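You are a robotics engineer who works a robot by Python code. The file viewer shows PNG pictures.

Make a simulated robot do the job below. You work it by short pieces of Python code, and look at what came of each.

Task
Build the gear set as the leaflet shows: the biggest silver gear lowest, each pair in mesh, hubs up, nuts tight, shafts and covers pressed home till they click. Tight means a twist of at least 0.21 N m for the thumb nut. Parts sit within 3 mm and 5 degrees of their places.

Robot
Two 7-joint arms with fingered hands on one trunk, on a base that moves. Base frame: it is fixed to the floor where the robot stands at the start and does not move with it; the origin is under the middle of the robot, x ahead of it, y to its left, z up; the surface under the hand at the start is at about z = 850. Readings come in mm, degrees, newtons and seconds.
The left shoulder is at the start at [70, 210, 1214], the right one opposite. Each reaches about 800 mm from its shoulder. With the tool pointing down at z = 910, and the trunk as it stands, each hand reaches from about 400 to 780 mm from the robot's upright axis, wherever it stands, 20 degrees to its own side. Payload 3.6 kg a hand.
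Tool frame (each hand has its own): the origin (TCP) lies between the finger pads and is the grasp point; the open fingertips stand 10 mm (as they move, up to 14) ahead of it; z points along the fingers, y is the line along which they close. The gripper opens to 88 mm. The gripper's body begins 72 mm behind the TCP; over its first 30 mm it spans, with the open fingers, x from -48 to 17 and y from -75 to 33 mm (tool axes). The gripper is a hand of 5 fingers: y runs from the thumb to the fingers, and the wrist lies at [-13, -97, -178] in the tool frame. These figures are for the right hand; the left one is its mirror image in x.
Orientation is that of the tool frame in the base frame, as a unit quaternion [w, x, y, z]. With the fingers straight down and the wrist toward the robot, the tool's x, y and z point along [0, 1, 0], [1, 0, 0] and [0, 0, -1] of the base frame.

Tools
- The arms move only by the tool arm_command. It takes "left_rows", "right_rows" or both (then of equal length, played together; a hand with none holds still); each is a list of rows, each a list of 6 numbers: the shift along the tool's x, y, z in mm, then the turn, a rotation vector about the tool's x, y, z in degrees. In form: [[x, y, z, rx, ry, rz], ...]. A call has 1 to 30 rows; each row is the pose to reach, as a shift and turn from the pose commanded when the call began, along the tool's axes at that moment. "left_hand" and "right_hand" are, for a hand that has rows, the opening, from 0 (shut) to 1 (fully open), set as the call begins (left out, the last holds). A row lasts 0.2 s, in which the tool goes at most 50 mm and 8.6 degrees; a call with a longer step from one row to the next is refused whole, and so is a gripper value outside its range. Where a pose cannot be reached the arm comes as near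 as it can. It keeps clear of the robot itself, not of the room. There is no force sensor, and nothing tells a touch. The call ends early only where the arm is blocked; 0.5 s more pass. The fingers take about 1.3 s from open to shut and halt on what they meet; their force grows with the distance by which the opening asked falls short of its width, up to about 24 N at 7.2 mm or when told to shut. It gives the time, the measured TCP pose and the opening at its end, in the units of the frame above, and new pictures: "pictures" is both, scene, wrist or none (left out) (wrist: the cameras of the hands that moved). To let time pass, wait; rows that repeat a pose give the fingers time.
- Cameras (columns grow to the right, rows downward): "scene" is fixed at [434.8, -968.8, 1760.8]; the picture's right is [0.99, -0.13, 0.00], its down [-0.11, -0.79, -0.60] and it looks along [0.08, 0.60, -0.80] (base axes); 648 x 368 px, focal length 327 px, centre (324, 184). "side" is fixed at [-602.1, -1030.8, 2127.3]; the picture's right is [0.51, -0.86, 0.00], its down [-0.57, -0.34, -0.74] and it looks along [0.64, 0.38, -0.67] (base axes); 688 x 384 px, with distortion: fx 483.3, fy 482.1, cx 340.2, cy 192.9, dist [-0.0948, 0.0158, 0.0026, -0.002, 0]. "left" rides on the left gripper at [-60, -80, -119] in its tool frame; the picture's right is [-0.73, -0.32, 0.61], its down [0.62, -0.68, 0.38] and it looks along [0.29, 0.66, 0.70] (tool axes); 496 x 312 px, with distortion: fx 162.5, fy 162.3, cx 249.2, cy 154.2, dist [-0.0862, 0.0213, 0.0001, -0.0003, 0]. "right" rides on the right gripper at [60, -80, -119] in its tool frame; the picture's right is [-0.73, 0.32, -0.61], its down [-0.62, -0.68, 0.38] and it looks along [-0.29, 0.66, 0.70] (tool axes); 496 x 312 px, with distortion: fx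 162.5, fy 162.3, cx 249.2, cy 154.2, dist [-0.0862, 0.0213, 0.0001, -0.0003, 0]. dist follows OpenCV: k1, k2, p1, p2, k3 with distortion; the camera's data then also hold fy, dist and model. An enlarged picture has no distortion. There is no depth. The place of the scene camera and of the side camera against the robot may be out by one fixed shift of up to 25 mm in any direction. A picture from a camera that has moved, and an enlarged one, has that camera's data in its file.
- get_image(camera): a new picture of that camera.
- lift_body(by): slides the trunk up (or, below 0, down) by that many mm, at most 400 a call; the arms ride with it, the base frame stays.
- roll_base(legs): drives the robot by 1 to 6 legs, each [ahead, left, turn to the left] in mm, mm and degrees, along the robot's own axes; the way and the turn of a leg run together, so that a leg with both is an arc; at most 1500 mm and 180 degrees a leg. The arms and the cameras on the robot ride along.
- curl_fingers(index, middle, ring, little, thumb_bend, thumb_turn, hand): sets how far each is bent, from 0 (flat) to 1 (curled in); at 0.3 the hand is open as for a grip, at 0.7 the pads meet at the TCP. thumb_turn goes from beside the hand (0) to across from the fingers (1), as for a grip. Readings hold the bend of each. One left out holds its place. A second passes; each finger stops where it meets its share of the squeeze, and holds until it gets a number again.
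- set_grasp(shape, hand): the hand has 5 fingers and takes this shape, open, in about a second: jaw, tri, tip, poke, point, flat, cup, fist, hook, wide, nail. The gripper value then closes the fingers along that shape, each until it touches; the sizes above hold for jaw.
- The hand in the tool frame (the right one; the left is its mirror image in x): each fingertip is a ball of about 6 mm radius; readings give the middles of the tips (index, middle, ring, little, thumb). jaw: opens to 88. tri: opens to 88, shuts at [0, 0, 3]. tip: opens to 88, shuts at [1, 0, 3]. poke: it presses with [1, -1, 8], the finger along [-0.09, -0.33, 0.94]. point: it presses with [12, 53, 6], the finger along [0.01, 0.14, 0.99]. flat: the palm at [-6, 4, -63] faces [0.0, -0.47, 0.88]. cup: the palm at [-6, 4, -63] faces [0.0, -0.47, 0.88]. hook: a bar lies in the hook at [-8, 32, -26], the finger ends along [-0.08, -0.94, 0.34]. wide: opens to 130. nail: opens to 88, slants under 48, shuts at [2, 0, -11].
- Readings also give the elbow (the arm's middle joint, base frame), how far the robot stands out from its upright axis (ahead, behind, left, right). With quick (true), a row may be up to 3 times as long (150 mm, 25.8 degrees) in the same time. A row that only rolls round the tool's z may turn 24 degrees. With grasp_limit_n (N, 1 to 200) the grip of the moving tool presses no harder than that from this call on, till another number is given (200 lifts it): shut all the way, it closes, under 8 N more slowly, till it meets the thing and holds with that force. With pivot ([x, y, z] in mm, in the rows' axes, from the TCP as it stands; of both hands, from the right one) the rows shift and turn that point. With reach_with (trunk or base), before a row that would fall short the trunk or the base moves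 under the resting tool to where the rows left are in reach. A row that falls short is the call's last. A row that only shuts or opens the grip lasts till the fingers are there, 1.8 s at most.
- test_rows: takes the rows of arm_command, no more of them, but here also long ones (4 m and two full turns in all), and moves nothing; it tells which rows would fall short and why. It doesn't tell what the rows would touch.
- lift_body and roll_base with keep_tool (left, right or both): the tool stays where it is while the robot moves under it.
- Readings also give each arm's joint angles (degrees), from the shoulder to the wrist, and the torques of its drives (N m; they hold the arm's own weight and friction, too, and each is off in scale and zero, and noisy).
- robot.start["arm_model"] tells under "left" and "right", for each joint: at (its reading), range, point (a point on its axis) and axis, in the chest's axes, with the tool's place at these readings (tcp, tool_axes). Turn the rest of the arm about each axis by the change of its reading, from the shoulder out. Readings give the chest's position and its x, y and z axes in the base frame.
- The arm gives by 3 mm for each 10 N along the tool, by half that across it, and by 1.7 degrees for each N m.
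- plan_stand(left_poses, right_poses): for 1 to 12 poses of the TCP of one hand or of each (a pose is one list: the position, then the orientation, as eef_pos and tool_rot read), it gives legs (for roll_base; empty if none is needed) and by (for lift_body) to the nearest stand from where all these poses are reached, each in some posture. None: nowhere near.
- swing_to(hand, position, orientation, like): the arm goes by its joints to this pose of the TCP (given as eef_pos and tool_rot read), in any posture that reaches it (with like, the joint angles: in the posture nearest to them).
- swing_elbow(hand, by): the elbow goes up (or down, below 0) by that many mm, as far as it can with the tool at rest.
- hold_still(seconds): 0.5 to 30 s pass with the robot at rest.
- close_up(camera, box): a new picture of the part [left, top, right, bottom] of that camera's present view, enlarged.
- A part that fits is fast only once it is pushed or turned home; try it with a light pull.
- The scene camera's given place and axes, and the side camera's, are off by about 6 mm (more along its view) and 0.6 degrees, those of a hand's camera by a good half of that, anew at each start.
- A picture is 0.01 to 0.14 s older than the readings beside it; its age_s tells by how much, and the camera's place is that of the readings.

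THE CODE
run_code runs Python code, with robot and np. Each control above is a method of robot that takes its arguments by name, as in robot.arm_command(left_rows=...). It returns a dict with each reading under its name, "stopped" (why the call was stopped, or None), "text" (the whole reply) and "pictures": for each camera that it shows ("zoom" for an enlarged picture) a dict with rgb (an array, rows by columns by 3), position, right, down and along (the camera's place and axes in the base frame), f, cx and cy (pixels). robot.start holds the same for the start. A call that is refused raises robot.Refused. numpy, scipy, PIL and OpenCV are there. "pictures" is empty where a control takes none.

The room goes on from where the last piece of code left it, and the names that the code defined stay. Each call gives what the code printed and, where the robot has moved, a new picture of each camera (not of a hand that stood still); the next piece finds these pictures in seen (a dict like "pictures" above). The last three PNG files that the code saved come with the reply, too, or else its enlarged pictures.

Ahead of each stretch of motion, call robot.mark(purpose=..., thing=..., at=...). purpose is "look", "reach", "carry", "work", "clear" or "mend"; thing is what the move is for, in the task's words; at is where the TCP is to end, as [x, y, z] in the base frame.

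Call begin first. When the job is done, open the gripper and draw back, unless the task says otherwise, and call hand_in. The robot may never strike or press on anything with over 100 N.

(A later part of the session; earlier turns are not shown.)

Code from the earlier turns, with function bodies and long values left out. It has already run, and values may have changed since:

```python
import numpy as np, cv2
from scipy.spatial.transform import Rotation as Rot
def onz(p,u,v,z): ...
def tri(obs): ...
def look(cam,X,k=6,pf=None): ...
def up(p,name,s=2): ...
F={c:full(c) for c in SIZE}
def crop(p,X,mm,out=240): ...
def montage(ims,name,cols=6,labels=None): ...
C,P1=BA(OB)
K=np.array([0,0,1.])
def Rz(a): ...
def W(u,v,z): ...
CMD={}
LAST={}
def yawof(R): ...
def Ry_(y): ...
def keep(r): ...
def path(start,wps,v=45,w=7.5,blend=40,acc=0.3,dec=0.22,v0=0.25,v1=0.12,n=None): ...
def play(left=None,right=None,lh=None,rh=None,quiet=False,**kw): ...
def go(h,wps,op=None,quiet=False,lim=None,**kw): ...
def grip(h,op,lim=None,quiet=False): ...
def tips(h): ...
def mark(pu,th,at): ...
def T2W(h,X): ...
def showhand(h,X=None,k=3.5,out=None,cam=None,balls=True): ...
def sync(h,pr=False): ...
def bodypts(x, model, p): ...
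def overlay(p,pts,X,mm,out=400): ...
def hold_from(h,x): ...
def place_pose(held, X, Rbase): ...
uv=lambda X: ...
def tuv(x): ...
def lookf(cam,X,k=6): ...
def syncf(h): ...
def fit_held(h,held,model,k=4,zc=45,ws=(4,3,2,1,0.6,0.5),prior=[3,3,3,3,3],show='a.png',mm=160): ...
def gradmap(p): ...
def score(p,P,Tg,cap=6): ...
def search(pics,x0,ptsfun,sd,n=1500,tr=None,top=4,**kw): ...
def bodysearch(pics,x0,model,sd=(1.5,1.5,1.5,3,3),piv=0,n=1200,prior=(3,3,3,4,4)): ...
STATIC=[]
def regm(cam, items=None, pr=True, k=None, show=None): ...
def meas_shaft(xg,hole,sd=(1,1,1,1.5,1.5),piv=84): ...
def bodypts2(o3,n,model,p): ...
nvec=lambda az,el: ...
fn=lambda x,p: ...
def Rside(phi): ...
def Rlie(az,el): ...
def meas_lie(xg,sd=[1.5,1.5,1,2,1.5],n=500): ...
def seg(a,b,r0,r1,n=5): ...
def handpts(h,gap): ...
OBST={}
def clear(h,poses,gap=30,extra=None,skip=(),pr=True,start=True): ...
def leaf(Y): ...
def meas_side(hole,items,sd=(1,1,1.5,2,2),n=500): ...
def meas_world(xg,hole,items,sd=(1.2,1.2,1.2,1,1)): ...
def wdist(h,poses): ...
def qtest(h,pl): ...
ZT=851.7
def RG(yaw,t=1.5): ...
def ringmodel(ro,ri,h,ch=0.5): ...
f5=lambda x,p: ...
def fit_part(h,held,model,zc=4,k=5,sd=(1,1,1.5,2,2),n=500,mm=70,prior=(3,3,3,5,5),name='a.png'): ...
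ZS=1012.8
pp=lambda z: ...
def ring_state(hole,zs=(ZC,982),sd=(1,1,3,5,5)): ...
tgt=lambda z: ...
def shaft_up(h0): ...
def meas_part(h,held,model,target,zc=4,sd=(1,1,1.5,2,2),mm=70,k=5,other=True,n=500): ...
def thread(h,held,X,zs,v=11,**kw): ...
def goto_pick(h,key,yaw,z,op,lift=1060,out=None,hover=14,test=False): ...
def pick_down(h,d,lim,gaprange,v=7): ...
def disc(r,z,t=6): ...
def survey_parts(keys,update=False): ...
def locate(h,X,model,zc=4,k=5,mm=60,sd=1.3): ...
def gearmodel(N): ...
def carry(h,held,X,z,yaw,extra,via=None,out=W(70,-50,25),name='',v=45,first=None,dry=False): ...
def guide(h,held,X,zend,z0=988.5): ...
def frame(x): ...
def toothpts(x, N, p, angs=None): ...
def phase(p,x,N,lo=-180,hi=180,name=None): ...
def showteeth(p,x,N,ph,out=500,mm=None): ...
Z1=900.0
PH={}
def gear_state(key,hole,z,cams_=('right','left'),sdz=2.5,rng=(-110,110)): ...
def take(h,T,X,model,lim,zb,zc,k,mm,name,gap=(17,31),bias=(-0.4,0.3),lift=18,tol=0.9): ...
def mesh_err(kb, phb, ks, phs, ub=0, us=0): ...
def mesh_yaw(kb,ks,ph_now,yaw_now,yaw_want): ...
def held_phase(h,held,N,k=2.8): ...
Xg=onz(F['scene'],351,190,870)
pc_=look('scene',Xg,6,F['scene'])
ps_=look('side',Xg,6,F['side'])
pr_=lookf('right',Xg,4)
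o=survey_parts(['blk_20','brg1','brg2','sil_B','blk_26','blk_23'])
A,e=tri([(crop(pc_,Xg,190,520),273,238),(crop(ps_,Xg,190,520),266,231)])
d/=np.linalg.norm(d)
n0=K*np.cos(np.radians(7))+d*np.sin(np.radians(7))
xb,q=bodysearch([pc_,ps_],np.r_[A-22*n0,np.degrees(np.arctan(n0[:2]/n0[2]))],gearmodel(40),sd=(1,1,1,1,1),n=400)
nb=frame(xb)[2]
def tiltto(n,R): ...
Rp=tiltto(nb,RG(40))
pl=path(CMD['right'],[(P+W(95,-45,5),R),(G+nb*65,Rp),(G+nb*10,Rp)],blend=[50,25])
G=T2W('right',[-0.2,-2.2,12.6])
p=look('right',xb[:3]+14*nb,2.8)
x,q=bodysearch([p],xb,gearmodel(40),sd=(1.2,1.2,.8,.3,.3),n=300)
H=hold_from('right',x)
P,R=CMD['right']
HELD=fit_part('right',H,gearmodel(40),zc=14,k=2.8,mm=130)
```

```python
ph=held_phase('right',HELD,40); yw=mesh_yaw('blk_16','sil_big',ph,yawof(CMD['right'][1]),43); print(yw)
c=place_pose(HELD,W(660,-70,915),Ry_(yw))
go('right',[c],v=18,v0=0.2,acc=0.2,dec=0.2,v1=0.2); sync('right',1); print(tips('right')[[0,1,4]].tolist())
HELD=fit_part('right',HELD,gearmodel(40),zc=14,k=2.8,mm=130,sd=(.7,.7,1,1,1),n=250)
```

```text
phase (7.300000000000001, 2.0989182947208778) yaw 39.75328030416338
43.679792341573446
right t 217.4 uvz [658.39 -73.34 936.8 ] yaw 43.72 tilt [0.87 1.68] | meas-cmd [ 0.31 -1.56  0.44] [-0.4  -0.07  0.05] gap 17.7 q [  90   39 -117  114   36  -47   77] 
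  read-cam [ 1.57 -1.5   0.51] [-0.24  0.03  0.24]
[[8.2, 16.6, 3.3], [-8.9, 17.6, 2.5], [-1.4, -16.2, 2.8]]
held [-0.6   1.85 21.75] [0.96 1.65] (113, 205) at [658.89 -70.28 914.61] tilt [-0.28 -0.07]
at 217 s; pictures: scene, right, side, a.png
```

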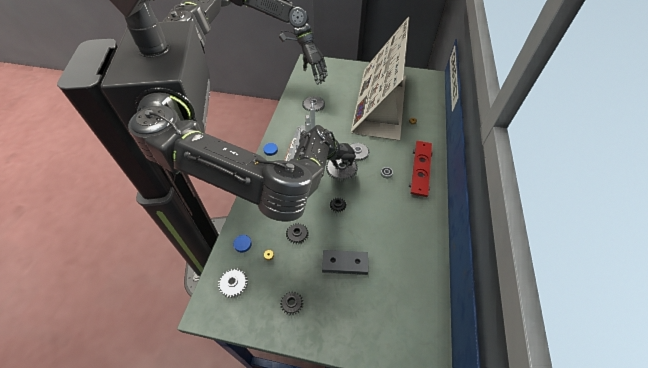

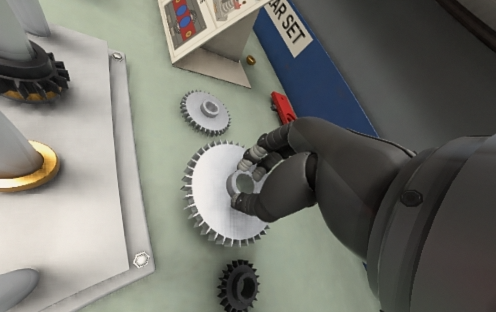

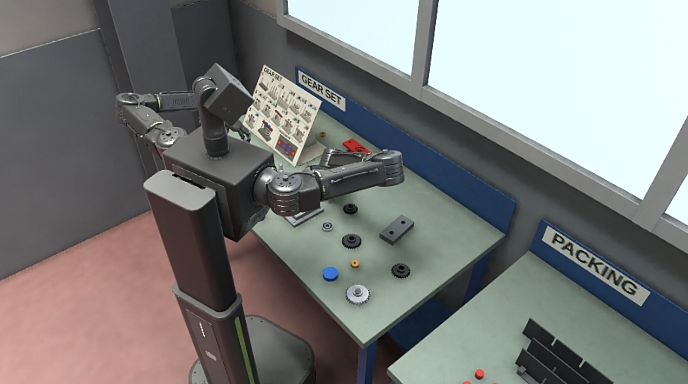

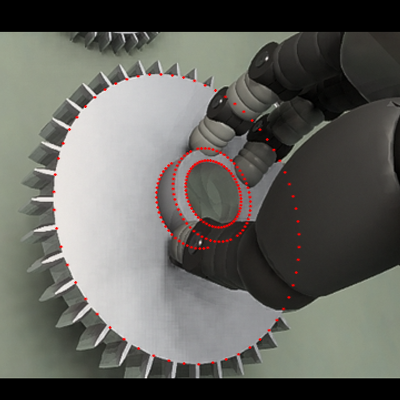

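```python
c=lambda u,v,z: place_pose(HELD,W(u,v,z),Ry_(yw)); ho=uv(P1['holeO'])
pl=path(CMD['right'],[c(625,-35,1029),c(ho[0]+6,ho[1],1027),c(ho[0],ho[1],ZS+6)],v=22,blend=[30,5],v0=0.2,acc=0.2,dec=0.2,v1=0.15)
o=clear('right',pl,19,disc(52.5,15.7),skip=('table',)); print(len(pl))
mark('carry','biggest silver gear',pl[-1][0]); play(right=pl); sync('right',1); print(tips('right')[[0,1,4]].tolist()); assert LAST['right_finger_gap']>12
HELD=meas_part('right',HELD,gearmodel(40),P1['holeO'],zc=14,k=2.8,mm=130,other=False,sd=(1,1,1,1.5,1.5))
ph=held_phase('right',HELD,40); print('mesh err',mesh_err('blk_16',PH['blk_16'][0],'sil_big',ph))
```

```text
clear: [('shO', (5.6, 14, 'held')), ('postOstud', (13.1, 14, 'held')), ('shI', (14.1, 14, 'held')), ('postO', (29.1, 14, 'held')), ('plate', (49.2, 0, 'held'))]
15
right t 221.2 uvz [ 516.48  -22.15 1040.6 ] yaw 44.23 tilt [0.64 1.73] | meas-cmd [ 0.13 -1.02  0.1 ] [-0.11 -0.12  0.56] gap 17.9 q [ 105   24 -111  135   48  -70   98] 
  read-cam [-2.11 -1.04 -0.09] [-0.05  0.03  0.14]
[[6.6, 17.5, 3.5], [-9.5, 17.1, 2.5], [0.0, -15.9, 2.4]]
  regm right [-0.57  0.84 -1.06 -0.01 -0.05 -0.02] (474, 792)
one cam: off [ 0.38 -0.58] z 1018.3 tilt [ 0.17 -1.49] (106, 205)
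held [ 0.01  1.59 22.38] [-0.35  0.75]
phase (3.1500000000000004, 2.2078390349034667) yaw 44.115425274742094
mesh err 0.0922222222222242
at 221 s; pictures: scene, right, side, a.png
```

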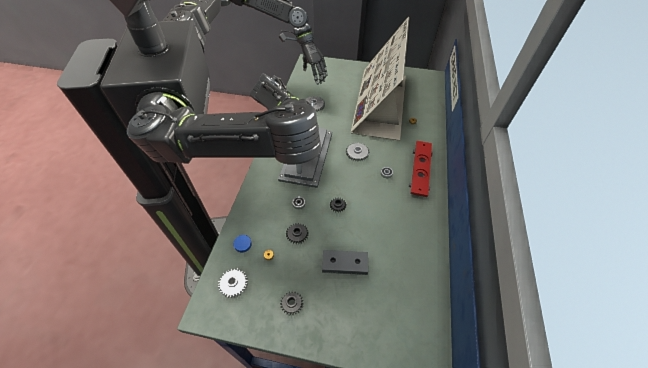

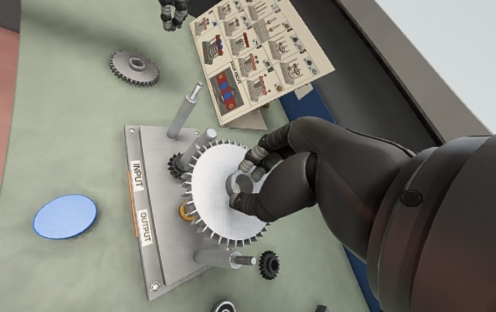

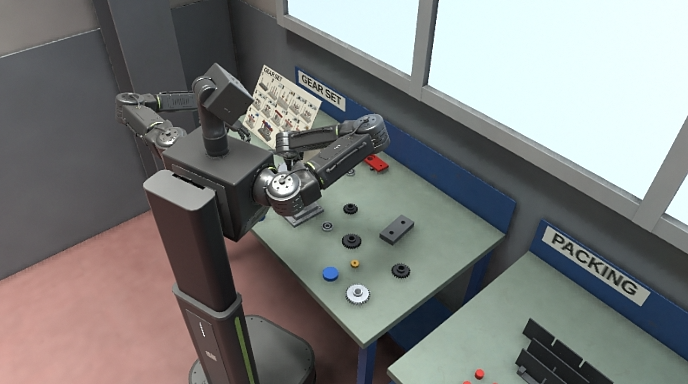

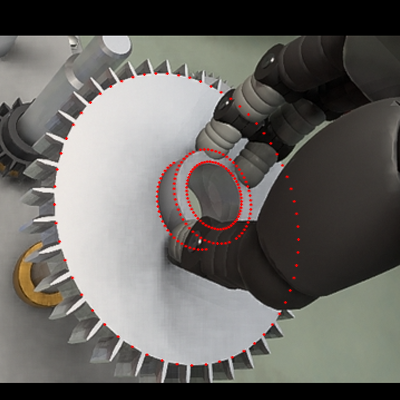

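```python
def thread(h,held,X,zs,v=11,dyaw=0,**kw):
    R=place_pose(held,X,Rz(dyaw)@CMD[h][1])[1]
    pl=path(CMD[h],[(np.r_[X[:2],z]-R@held[0],R) for z in zs],v=v,w=2,blend=3,v0=0.3,dec=0.3,v1=0.25); play(**{h:pl},**kw)
def guide(h,held,X,zend,z0=988.5,dyaw=0):
    R=place_pose(held,X,Rz(dyaw)@CMD[h][1])[1]; zc=(CMD[h][0]+CMD[h][1]@held[0])[2]
    zs=[zc-0.3,max(z0,zc-1.5),z0-1.5,z0-4,z0-7.5,z0-12]; zs=[z for z in zs if z>zend+1]
    while zs[-1]-zend>11: zs.append(zs[-1]-8)
    zs+=[(zs[-1]+2*zend)/3,zend]
    play(**{h:[(np.r_[X[:2],z]-R@held[0],R) for z in zs]})
thread('right',HELD,P1['holeO'],[ZS+2.5,990],v=9,dyaw=-0.8)
HELD=meas_part('right',HELD,gearmodel(40),P1['holeO'],zc=14,k=2.8,mm=130,other=False,sd=(.7,.7,.7,1,1),n=300)
ph=held_phase('right',HELD,40); me=mesh_err('blk_16',PH['blk_16'][0],'sil_big',ph); print('mesh err',me)
```

```text
right t 223.6 uvz [ 516.32  -22.   1013.4 ] yaw 43.16 tilt [0.72 0.53] | meas-cmd [-0.54 -1.2   1.05] [ 0.27  0.06 -0.18] gap 17.5 q [ 104   21 -117  133   44  -69  104] 
  regm right [ 1.42  0.78 -1.32 -0.01 -0.12 -0.  ] (569, 792)
one cam: off [-1.01 -0.52] z 990.6 tilt [ 1.58 -1.46] (98, 205)
held [ 0.58  1.22 22.6 ] [-2.19  1.05]
phase (4.7, 2.0084533924190158) yaw 43.049204397964914
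mesh err 0.2644444444444449
at 224 s; pictures: scene, right, side, a.png
```

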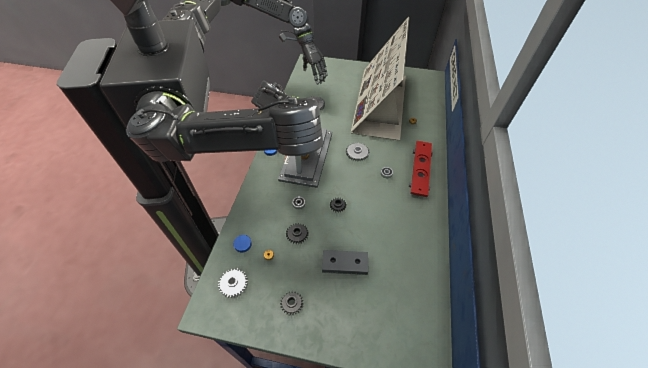

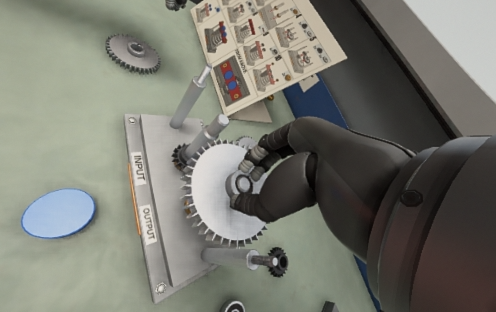

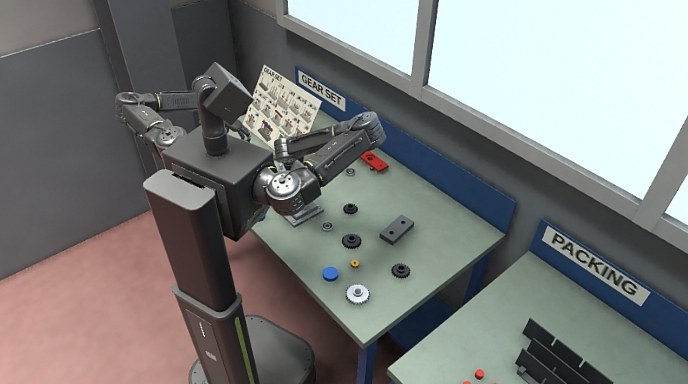

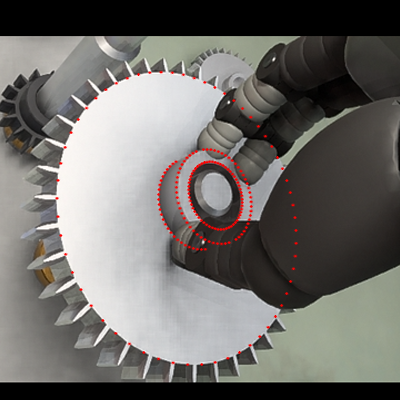

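```python
guide('right',HELD,P1['holeO'],941,dyaw=-me*9); print(tips('right')[[0,1,4]].tolist())
HELD=meas_part('right',HELD,gearmodel(40),P1['holeO'],zc=14,k=2.8,mm=130,other=False,sd=(.7,.7,1.5,1.5,1.5),n=400)
ph=held_phase('right',HELD,40); me=mesh_err('blk_16',PH['blk_16'][0],'sil_big',ph); print('mesh err',me)
```

```text
right t 226.6 uvz [517.74 -21.5  964.3 ] yaw 40.86 tilt [ 2.18 -1.17] | meas-cmd [ 0.85 -1.04  0.72] [-0.2   0.05  0.15] gap 17.5 q [ 101   14 -124  129   37  -70  111] 
[[6.6, 17.5, 3.5], [-7.7, 18.5, 3.0], [-0.5, -15.8, 3.5]]
  regm right [ 2.09  2.11  0.07  0.02 -0.06 -0.14] (529, 792)
one cam: off [-0.04 -0.39] z 941.0 tilt [-0.42  0.11] (96, 205)
held [ 0.66  1.48 22.46] [-1.8   0.59]
phase (1.9000000000000001, 2.0740070068851955) yaw 40.860883947370496
mesh err -0.04666666666666508
at 227 s; pictures: scene, right, side, a.png
```

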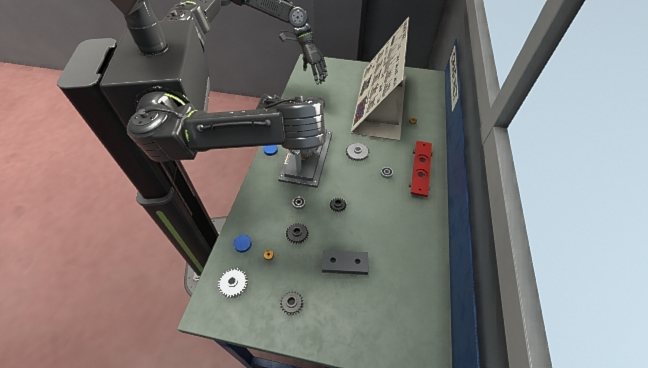

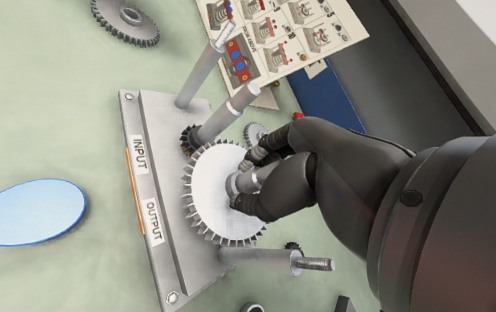

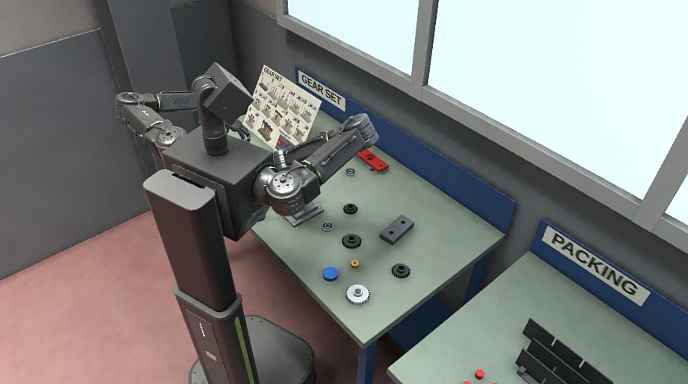

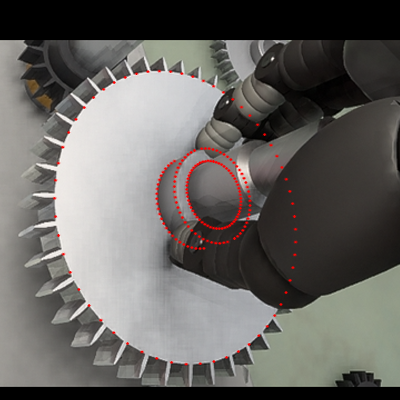

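```python
mark('clear','biggest silver gear',CMD['right'][0]+[0,0,80])
grip('right',0.5,quiet=True)
STATIC[3]=(STATIC[3][0],shaft_up(40),80)
x=gear_state('blk_16',P1['holeI'],Z1); x=gear_state('sil_big',P1['holeO'],Z1)
print('mesh err',mesh_err('blk_16',PH['blk_16'][0],'sil_big',PH['sil_big'][0]))
M=(P1['holeI']*50+P1['holeO']*20)/70; M[2]=910; montage([crop(lookf(c,M,5),M,90,450) for c in('right','left')],'b.png')
```

```text
blk_16 off [0.16 0.39] z-seat -0.02 tilt [-0.27 -0.14] (196, 358)
  phase [(5.0, 0.9), (5.55, 1.69)] pitch 22.50
sil_big off [ 0.1  -0.23] z-seat -0.21 tilt [0.04 0.05] (217, 410)
  phase [(2.2, 1.84), (2.3, 1.22)] pitch 9.00
mesh err -0.008888888888888502
at 228 s; pictures: scene, right, side, a.png, b.png
```

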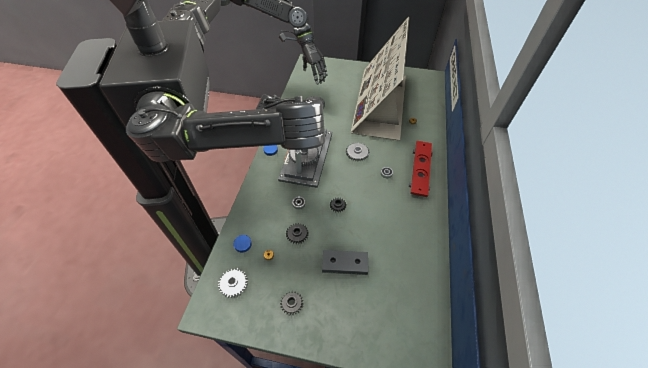

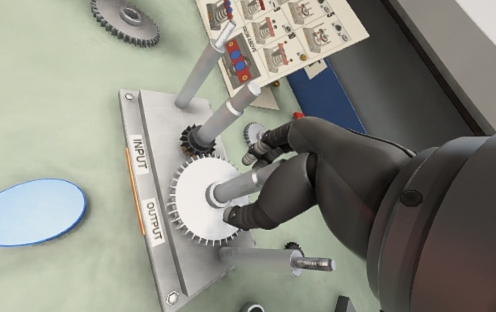

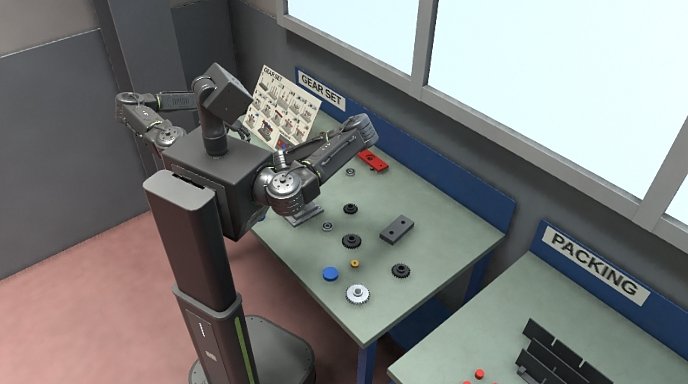

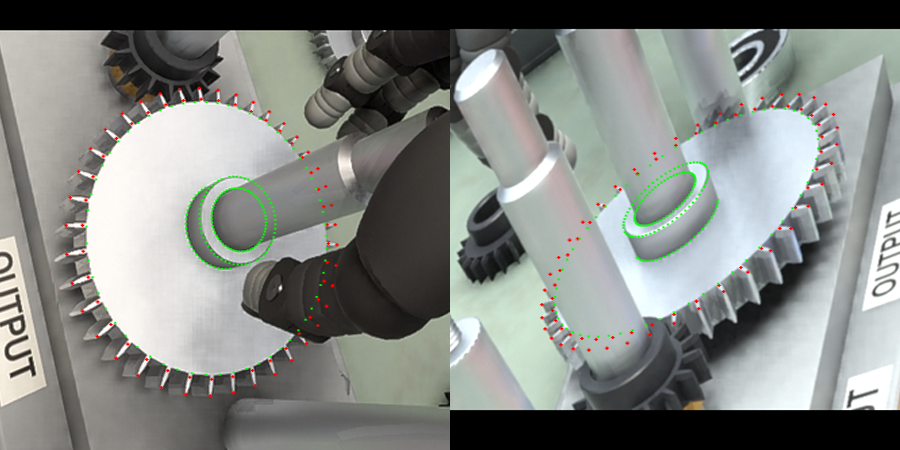

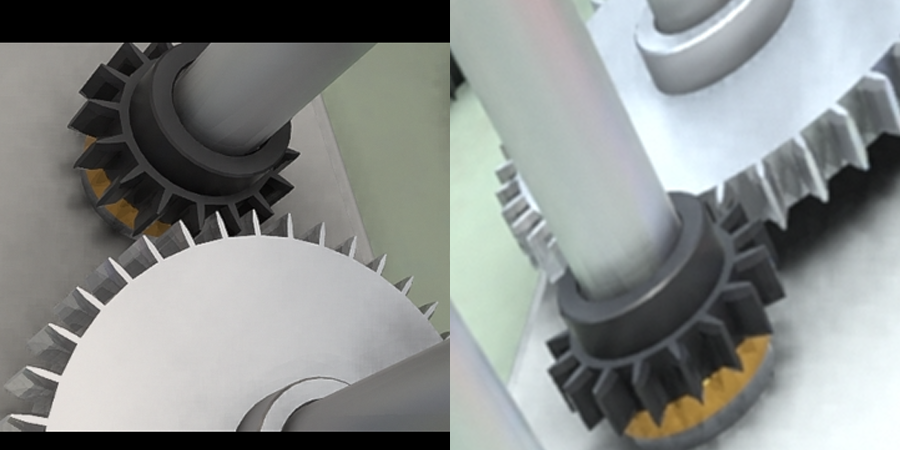

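```python
o=survey_parts(['blk_20']); P1['blk_20']=o['blk_20']; syncf('right')
OBST['g1s']=('cyl',P1['holeO'],52.5,912)
mark('reach','second black gear',np.r_[P1['blk_20'][:2],872])
goto_pick('right','blk_20',40,872,0.5,lift=1040,out=W(85,-45,0),hover=10)
X=np.r_[P1['blk_20'][:2],ZT]; T=locate('right',X,gearmodel(20),zc=15,k=4.5,mm=80)
HELD=take('right',T,X,gearmodel(20),11,20.0,15,4.5,80,'second black gear',bias=(-0.6,0.3))
```

```text
blk_20 [('scene', [0.1, -0.2]), ('side', [0.3, -0.1])]
clear: [('shO', (4.0, 0, [-22, 10, -40])), ('shI', (26.3, 0, [8, 39, -25])), ('postOstud', (28.2, 3, [0, -29, 2])), ('postO', (36.7, 0, [1, -36, -35])), ('g1s', (45.1, 0, [7, 29, 3]))]
12 (294, 375)
right t 231.0 uvz [ 669.65 -177.98  884.1 ] yaw 40.11 tilt [1.44 0.92] | meas-cmd [ 1.01 -2.05  2.1 ] [-0.05 -0.29  0.1 ] gap 45.2 q [  85   54 -123  115   22  -40   79] 
  read-cam [ 0.36 -1.37  1.8 ] [-0.09  0.17  0.15]
part d [ 0.92  1.01 -1.58] (126, 179) in tool [ 1.24  0.24 32.2 ]
part d [ 1.37  0.51 -0.41] (116, 179) in tool [ 0.19 -0.71 20.16]
closed 29.6 [[6.5, 19.1, 3.4], [-8.4, 20.6, 3.0], [-1.1, -23.3, 2.0]]
right t 236.2 uvz [ 669.22 -175.27  887.5 ] yaw 40.11 tilt [1.44 0.92] | meas-cmd [-0.89  0.22 -1.96] [-0.18  0.16  0.02] gap 28.2 q [  88   53 -125  116   24  -40   80] 
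  read-cam [-0.27 -1.32 -0.89] [-0.01  0.14  0.09]
[[6.5, 19.1, 3.4], [-7.8, 18.7, 3.0], [-0.1, -22.1, 2.7]] torque change [ 1.64  0.11  0.52  0.6  -0.02 -0.05  0.03]
held [-0.25  2.53 20.35] [0.65 1.07] (114, 179) at [ 672.15 -172.17  868.13] tilt [-1.17  0.21]
at 236 s; pictures: scene, right, side, a.png
```

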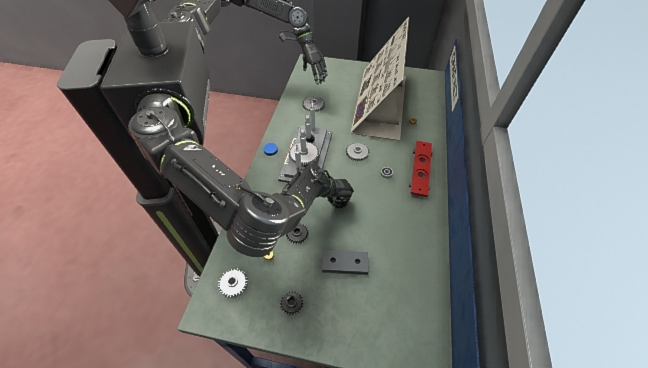

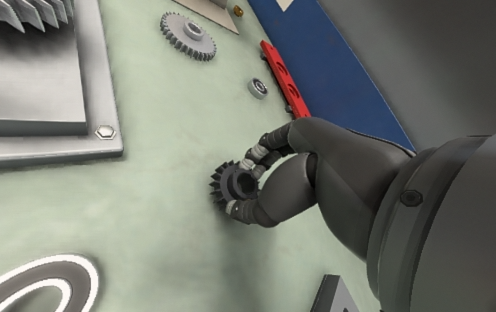

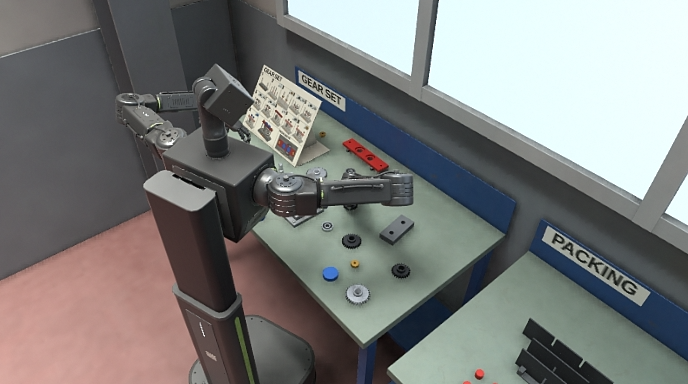

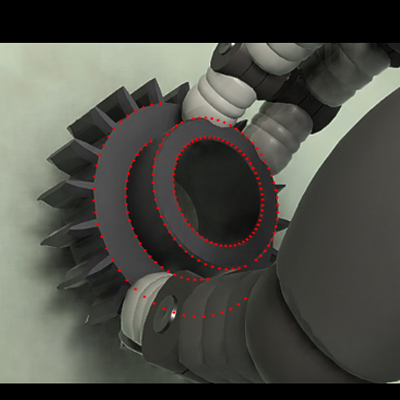

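```python
P,R=CMD['right']; zb_=(P+R@HELD[0])[2]; dn=18.0-1.0
mark('mend','second black gear',P-[0,0,dn])
go('right',[(P-[0,0,dn],R)],v=7,quiet=True); grip('right',0.45,quiet=True); sync('right',1)
X=np.r_[(P+R@HELD[0])[:2],ZT]; T=locate('right',X,gearmodel(20),zc=15,k=4.5,mm=80); print(tips('right')[[0,1,4]].tolist())
```

```text
read-cam [0.55 0.24 1.19] [0.02 0.09 0.06]
part d [-0.55 -1.12 -1.09] (117, 179) in tool [-0.48  1.82 20.57]
[[6.8, 26.2, 3.4], [-8.8, 26.9, 3.2], [0.3, -27.1, 2.8]]
at 240 s; pictures: scene, right, side, a.png
```

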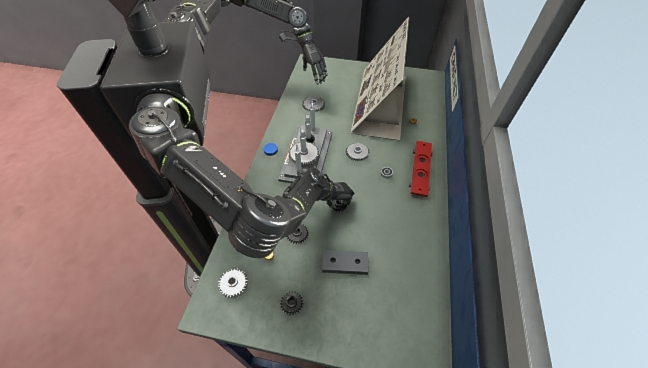

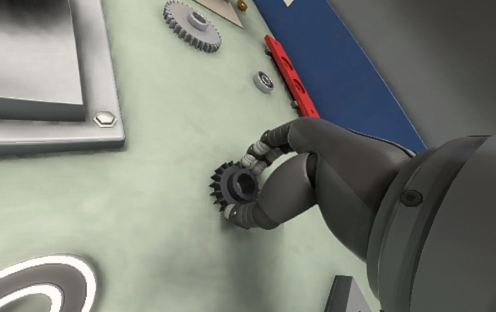

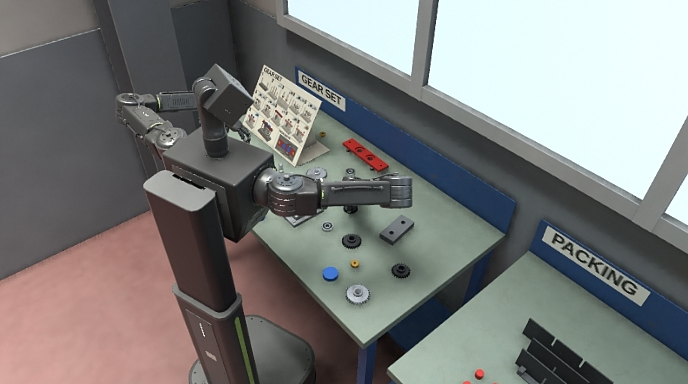

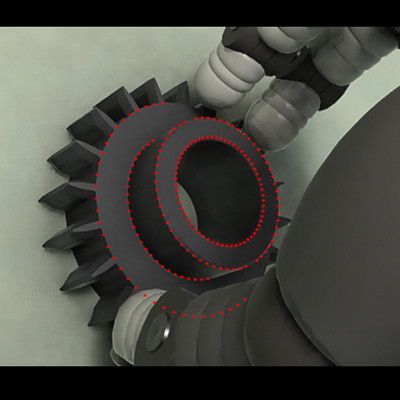

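```python
def close_lift(h,lim,guess,model,zc,k,mm,name,gap=(17,27),lift=18):
    grip(h,0,lim=lim,quiet=True); print('closed',LAST[h+'_finger_gap'],tips(h)[[0,1,4]].tolist()); assert gap[0]<LAST[h+'_finger_gap']<gap[1]
    P,R=CMD[h]; mark('carry',name,P+[0,0,lift])
    play(**{h:[(P+[0,0,z*lift/18],R) for z in(0,0.7,3,7,12,16,18)]}); sync(h,1)
    H=fit_part(h,(np.array(guess,float),np.array([0,0.026,-1.])),model,zc=zc,k=k,mm=mm); t=tips(h)[[0,1,4]]
    c=H[0]+H[1]*(H[0][2]-3); print(t.tolist(),'tip radii',np.linalg.norm((t-c)[:,:2],axis=1)); return H
P,R=CMD['right']; play(right=[(T2W('right',[-1.0,2.3,-0.8]),R)],quiet=True)
HELD=close_lift('right',11,[0.5,0,21.4],gearmodel(20),15,4.5,80,'second black gear',gap=(17,28))
```

```text
closed 27.6 [[7.0, 17.1, 2.5], [-8.9, 16.5, 2.9], [-0.3, -26.5, 2.9]]
right t 243.4 uvz [ 672.24 -174.52  889.4 ] yaw 40.11 tilt [1.44 0.92] | meas-cmd [ 0.52 -0.79 -0.59] [-0.02  0.09  0.06] gap 21.6 q [  87   54 -124  115   25  -40   78] 
  read-cam [-0.03 -0.87 -0.33] [-0.03  0.05  0.07]
held [ 0.81 -2.72 21.75] [-0.18  1.47] (106, 179) at [ 670.23 -174.41  867.91] tilt [-0.24 -0.15]
[[8.1, 13.6, 2.5], [-6.6, 13.4, 3.3], [0.6, -20.8, 1.9]] tip radii [17.46 17.28 18.56]
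at 243 s; pictures: scene, right, side, a.png
```

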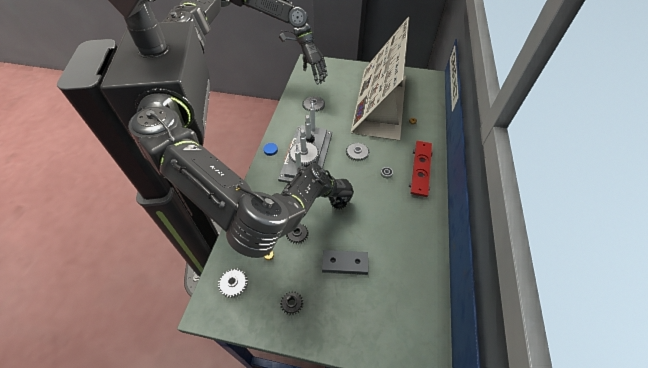

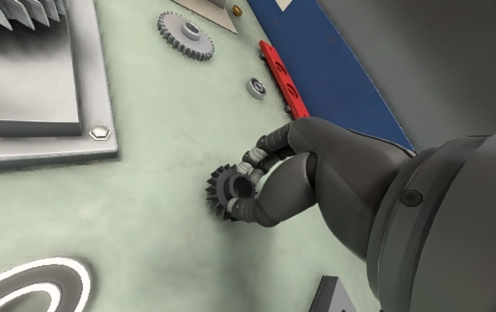

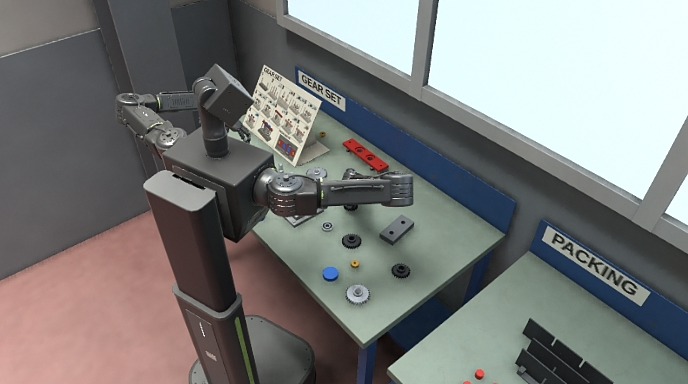

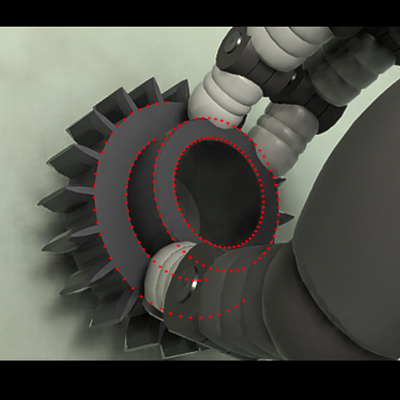

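```python
carry('right',HELD,P1['holeI'],ZS+7,45,disc(27.5,15.7),name='second black gear',v=30,out=W(55,-45,22),first=W(-8,12,80)); assert LAST['right_finger_gap']>12
HELD=meas_part('right',HELD,gearmodel(20),P1['holeI'],zc=15,k=4.5,mm=80,other=False)
thread('right',HELD,P1['holeI'],[ZS+2.5,990])
HELD=meas_part('right',HELD,gearmodel(20),P1['holeI'],zc=15,k=4.5,mm=80,sd=(.7,.7,.7,1.5,1.5),n=300)
```

```text
clear: [('shI', (6.6, 16, 'held')), ('shO', (30.9, 11, 'held')), ('postIstud', (37.9, 16, 'held')), ('postI', (46.1, 16, 'held')), ('postO', (63.5, 8, 'held'))]
17 (324, 370)
right t 247.6 uvz [ 518.42   51.51 1042.1 ] yaw 45.07 tilt [1.09 1.16] | meas-cmd [-2.03  0.14  0.49] [0.25 0.08 0.07] gap 20.3 q [ 103   12 -108  120   52  -69   95] 
  read-cam [-1.01 -1.01 -0.19] [ 0.02 -0.13  0.08]
[[8.1, 13.6, 2.5], [-6.6, 13.4, 3.3], [0.6, -21.5, 2.2]] [12.75, 1.8, 6.26, -0.6, -0.7, -0.04, 0.06]
  regm right [ 0.62  1.23 -0.03  0.08 -0.02  0.06] (400, 564)
one cam: off [-1.49 -0.35] z 1020.1 tilt [2.22 2.12] (105, 179)
held [ 0.98 -3.62 22.07] [0.09 4.59]
right t 249.4 uvz [ 521.2    49.95 1012.  ] yaw 45.02 tilt [3.49 2.97] | meas-cmd [ 0.78 -1.   -0.29] [-0.34 -0.31 -0.01] gap 20.4 q [  99   11 -112  121   43  -69  100] 
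  regm right [ 0.28  0.19  0.07 -0.04 -0.1  -0.13] (453, 564)
one cam: off [ 1.56 -0.38] z 990.3 tilt [-1.77 -1.54] (104, 179)
  regm left [-1.22  0.05  0.49 -0.19  0.16  0.01] (292, 564)
two cams: off [ 1.39 -0.09] z 990.4 tilt [-1.56 -2.45] (195, 358)
held [ 1.61 -2.72 21.29] [-0.89  1.59]
at 249 s; pictures: scene, right, side, a.png
```

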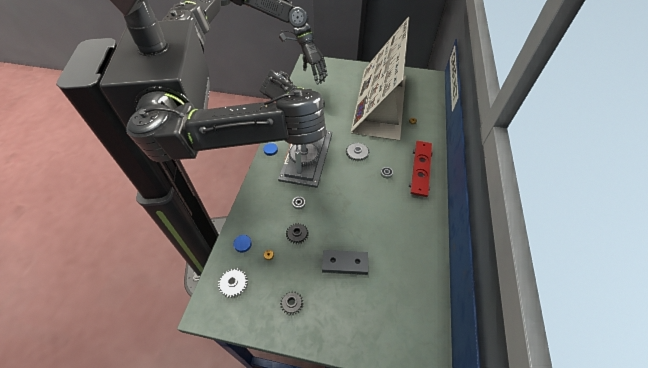

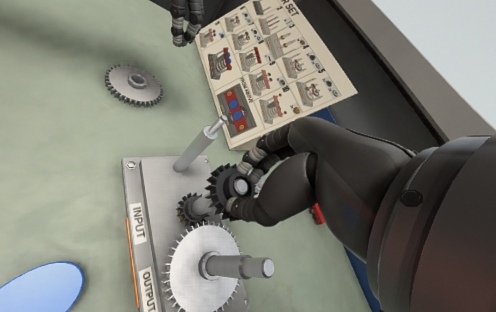

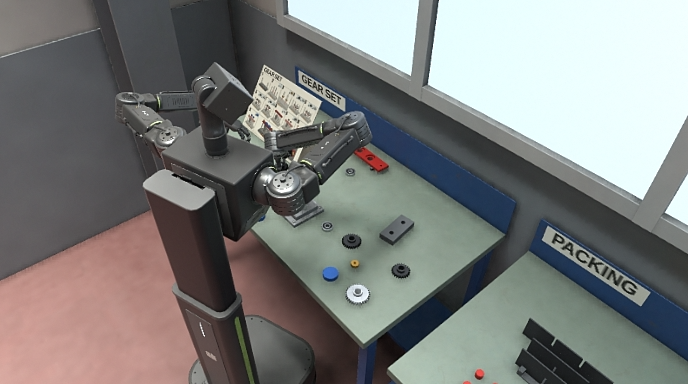

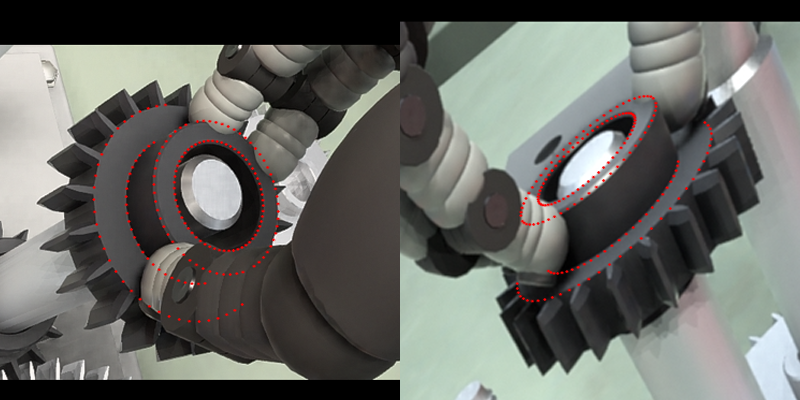

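```python
Z2=922.0
guide('right',HELD,P1['holeI'],940)
H=meas_part('right',HELD,gearmodel(20),P1['holeI'],zc=15,k=4.5,mm=80,sd=(.7,.7,2,2,2),n=400,other=False)
assert H[0][2]>17 and LAST['right_finger_gap']>17
mark('clear','second black gear',CMD['right'][0]+[0,0,80]); grip('right',0.45,quiet=True)
STATIC[2]=(STATIC[2][0],shaft_up(60),85)
x=gear_state('blk_20',P1['holeI'],Z2)
```

```text
right t 252.1 uvz [521.    50.52 963.9 ] yaw 45.08 tilt [1.74 0.43] | meas-cmd [ 0.19 -0.44  2.52] [-0.07  0.02  0.08] gap 20.4 q [  95    9 -116  116   40  -67  100] 
  regm right [ 0.3   0.35 -0.42  0.08 -0.02 -0.11] (395, 564)
one cam: off [ 0.24 -0.16] z 941.6 tilt [-1.08  0.43] (101, 179)
held [ 0.76 -2.51 21.09] [0.2  1.08]
blk_20 off [0.18 0.  ] z-seat 0.02 tilt [-0.66 -0.4 ] (182, 358)
  phase [(1.0, 1.3), (1.55, 1.75)] pitch 18.00
at 254 s; pictures: scene, right, side, a.png
```

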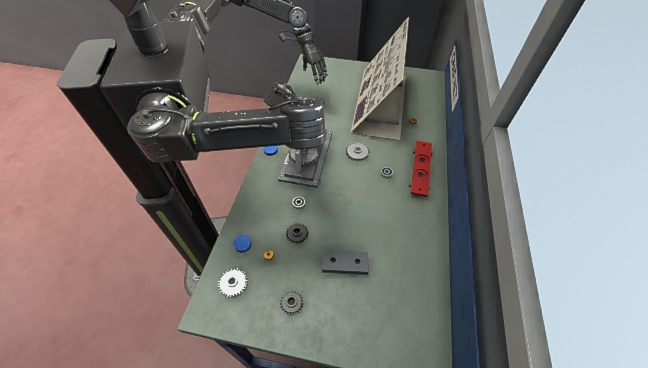

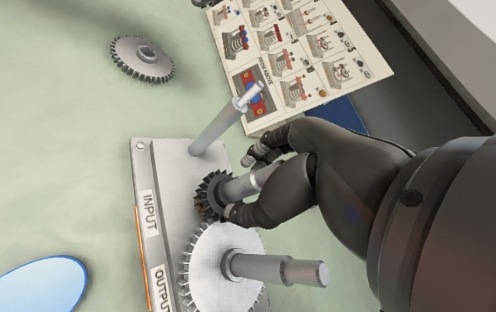

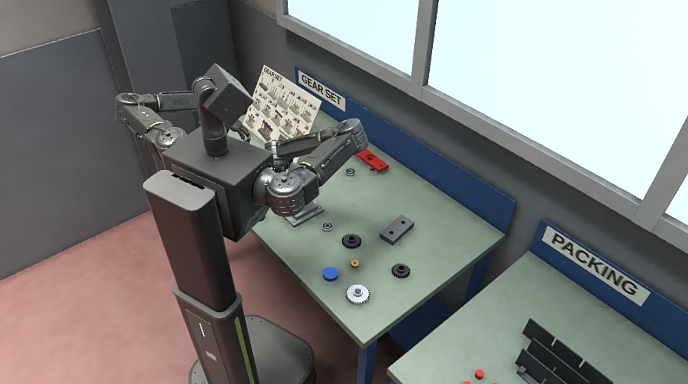

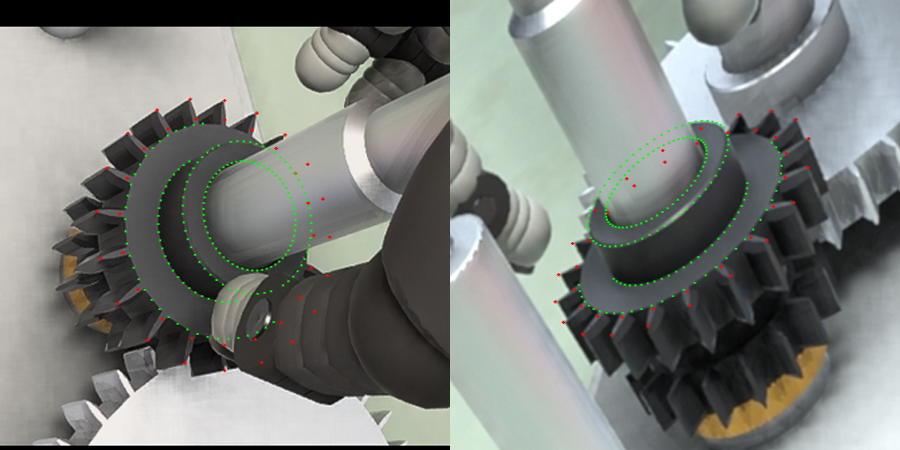

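```python
mark('reach','second silver gear',np.r_[P1['sil_A'][:2],872])
P,R=syncf('right'); r=keep(robot.set_grasp(shape='tri',hand='left')); sync('left')
G=np.r_[P1['blk_23'][:2],872]; Rp=RG(45)
pr=path(CMD['right'],[(np.r_[P[:2],1050],R),(W(600,-70,1050),Rp),(G+[0,0,70],Rp),(G+[0,0,12],Rp)],blend=[15,50,25])
GL=np.r_[P1['sil_A'][:2],872]
pl=path(CMD['left'],[(GL+[0,0,60],RG(-45)),(GL+[0,0,11],RG(-45))],n=len(pr),blend=20)
clear('right',pr,38,skip=('table',)); print(len(pr),wdist('right',pr),wdist('left',pl))
play(left=pl,right=pr,lh=0.5,rh=0.41); sync('left',1); sync('right')
X=np.r_[P1['sil_A'][:2],ZT]; T=locate('left',X,gearmodel(36),zc=14,k=3,mm=120); print(tips('left')[[0,1,4]].tolist())
up(showhand('left',T2W('left',[0,0,5]),3.5),'b.png',0.7)
```

```text
clear: [('shI', (5.0, 0, [-21, -6, -47])), ('shO', (25.4, 0, [0, -45, -60])), ('postI', (26.1, 0, [8, 37, -25])), ('postIstud', (31.1, 0, [8, 37, -25])), ('g1s', (44.0, 0, [0, -26, 2]))]
20 (255, 403) (421, 458)
left t 259.8 uvz [479.45 300.69 883.2 ] yaw -44.97 tilt [ 0.87 -0.94] | meas-cmd [ 0.15 -0.65  0.2 ] [0.12 0.19 0.03] gap 42.9 q [  83   71 -117   92  133  -35  -76] 
right t 259.8 uvz [ 601.93 -511.16  882.6 ] yaw 45.07 tilt [1.33 1.23] | meas-cmd [-1.06 -0.67 -1.4 ] [ 0.16 -0.27  0.06] gap 35.5 q [ 100  114 -133  107  110  -28  -54] 
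  read-cam [-1.18 -0.52 -0.23] [ 0.   -0.08 -0.08]
part d [0.7 0.7 0.3] (139, 205) in tool [ 0.21 -1.71 31.4 ]
[[-6.8, 28.1, 3.5], [7.2, 28.3, 4.0], [0.4, -29.0, 2.2]]
at 260 s; pictures: scene, right, left, side, a.png, b.png
```

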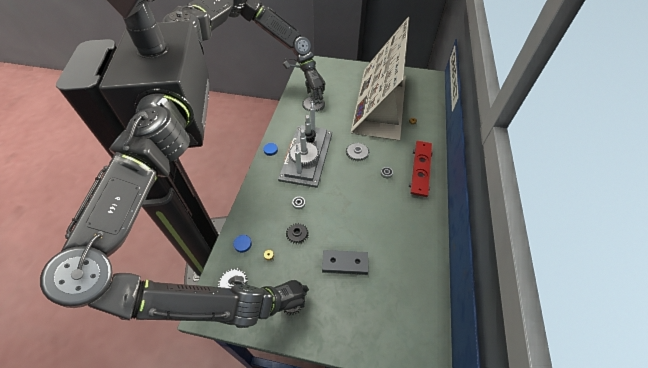

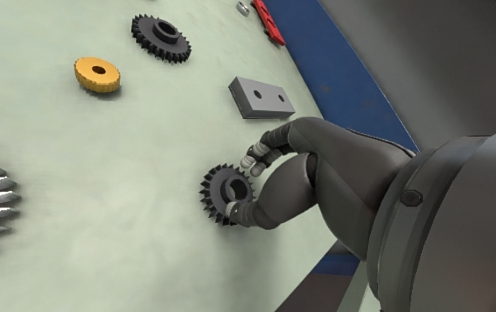

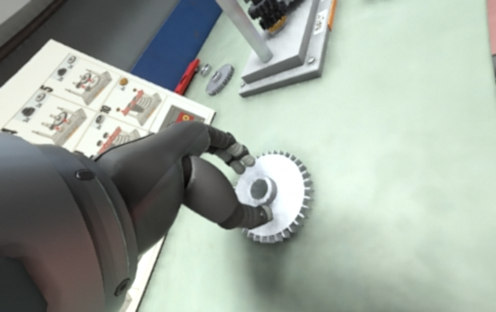

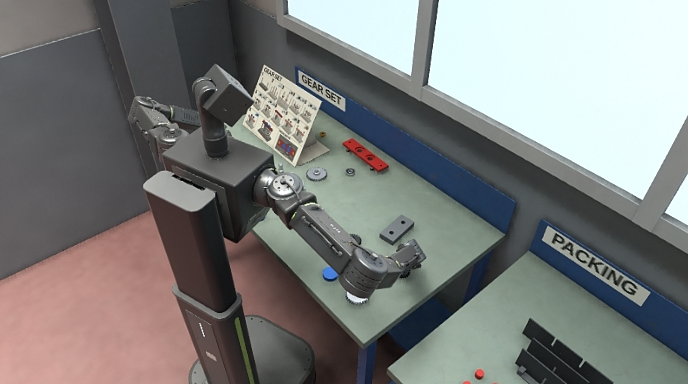

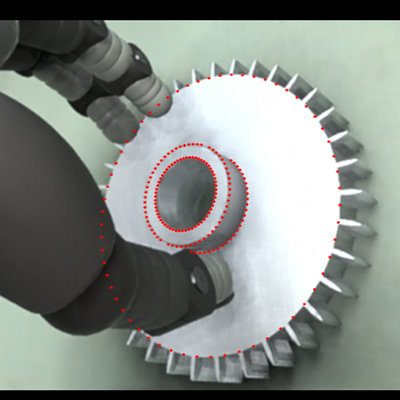

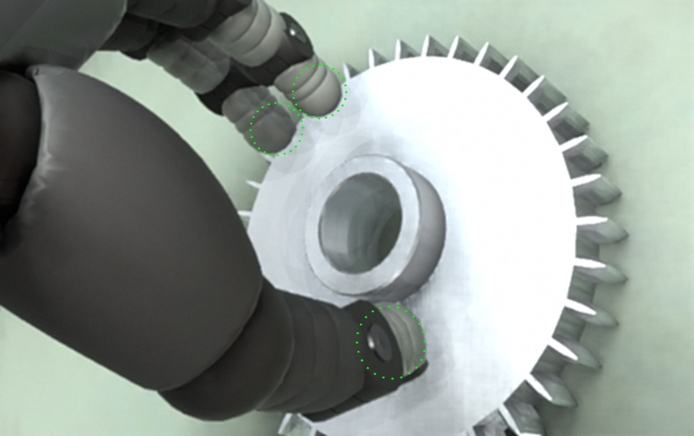

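```python
Hg=(np.array([0,1,21.5]),np.array([0,0.026,-1.])); ho=uv(P1['holeO'])
c=lambda H,u,v,z,y: place_pose(H,W(u,v,z),Ry_(y))
pl=path(CMD['left'],[c(Hg,485,275,930,-45),c(Hg,498,200,1036,-45),c(Hg,ho[0]-1,ho[1]+8,1030,-45),c(Hg,ho[0],ho[1],ZS+6,-45),c(Hg,ho[0],ho[1],940,-45)],v=40,blend=[30,30,5,2])
ok=qtest('left',pl); clear('left',pl[:-3],19,disc(47.5,15.7),skip=('table',)); assert ok
def descend(h,T,X,model,zb,zc,k,mm,bias=(-0.6,0.3),tol=0.9):
    sg=1 if h=='right' else -1
    P,R=CMD[h]; G=T2W(h,[T[0]+sg*bias[0],T[1]+bias[1],T[2]-zb]); go(h,[(G,R)],v=7,quiet=True); sync(h)
    T=locate(h,X,model,zc=zc,k=k,mm=mm); d=np.array([T[0]+sg*bias[0],T[1]+bias[1],T[2]-zb])
    if abs(d[2])>tol or np.hypot(*d[:2])>1.8:
        print('trim',d); play(**{h:[(T2W(h,d),CMD[h][1])]},quiet=True)
descend('left',T,X,gearmodel(36),20.2,14,3,120)
HELD=close_lift('left',200,[-0.3,1,21],gearmodel(36),14,3,120,'second silver gear',gap=(16,28))
```

```text
test: every row is in reach (301, 456)
clear: [('shO', (-5.6, 12, 'held')), ('shI', (7.1, 12, 'held')), ('postIstud', (12.8, 9, 'held')), ('postO', (14.8, 13, 'held')), ('postOstud', (19.8, 12, 'held'))]
part d [-0.12 -0.8   0.39] (148, 205) in tool [-1.19  0.39 20.85]
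closed 23.6 [[-7.2, 19.8, 4.0], [6.8, 20.4, 4.4], [0.0, -18.8, 2.9]]
left t 265.9 uvz [480.87 302.68 889.6 ] yaw -44.97 tilt [ 0.96 -0.88] | meas-cmd [ 1.37  0.66 -1.32] [ 0.12 -0.3  -0.14] gap 18.3 q [  83   72 -116   92  131  -36  -75] 
  read-cam [0.29 0.03 0.78] [ 0.08 -0.1  -0.13]
held [-4.43  0.35 22.01] [-3.29  2.33] (123, 205) at [478.05 298.88 866.83] tilt [-1.56 -2.99]
[[-8.9, 18.8, 3.5], [6.2, 14.0, 2.3], [-0.1, -14.7, 1.8]] tip radii [17.99 17.41 16.73]
at 266 s; pictures: scene, left, side, a.png
```

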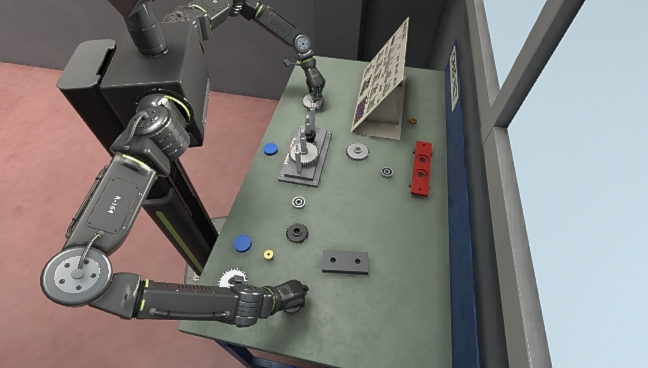

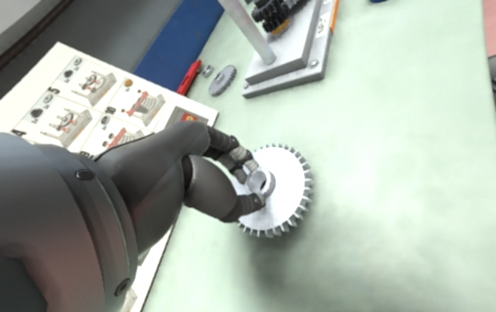

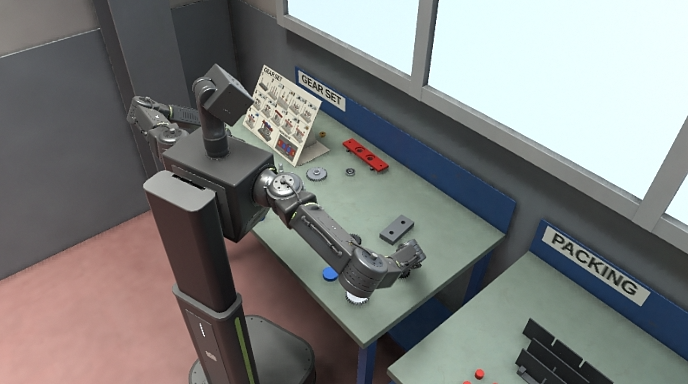

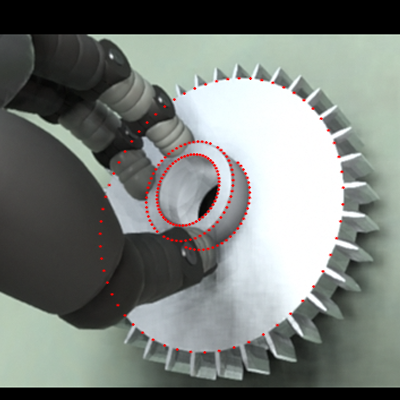

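```python
P,R=CMD['left']; mark('mend','second silver gear',P-[0,0,16])
play(left=[(P-[0,0,z],R) for z in(4,10,14.5,16)],quiet=True); grip('left',0.48,quiet=True); sync('left',1)
X=np.r_[(P+R@HELD[0])[:2],ZT]; T=locate('left',X,gearmodel(36),zc=14,k=3,mm=120,sd=2); print(tips('left')[[0,1,4]].tolist())
```

```text
read-cam [ 0.16 -0.4  -0.44] [ 0.2  -0.22 -0.13]
part d [-2.08 -1.53  0.57] (156, 205) in tool [-6.38  0.04 21.9 ]
[[-7.2, 27.1, 2.7], [6.6, 27.7, 2.4], [0.0, -28.2, 4.1]]
at 268 s; pictures: scene, left, side, a.png
```

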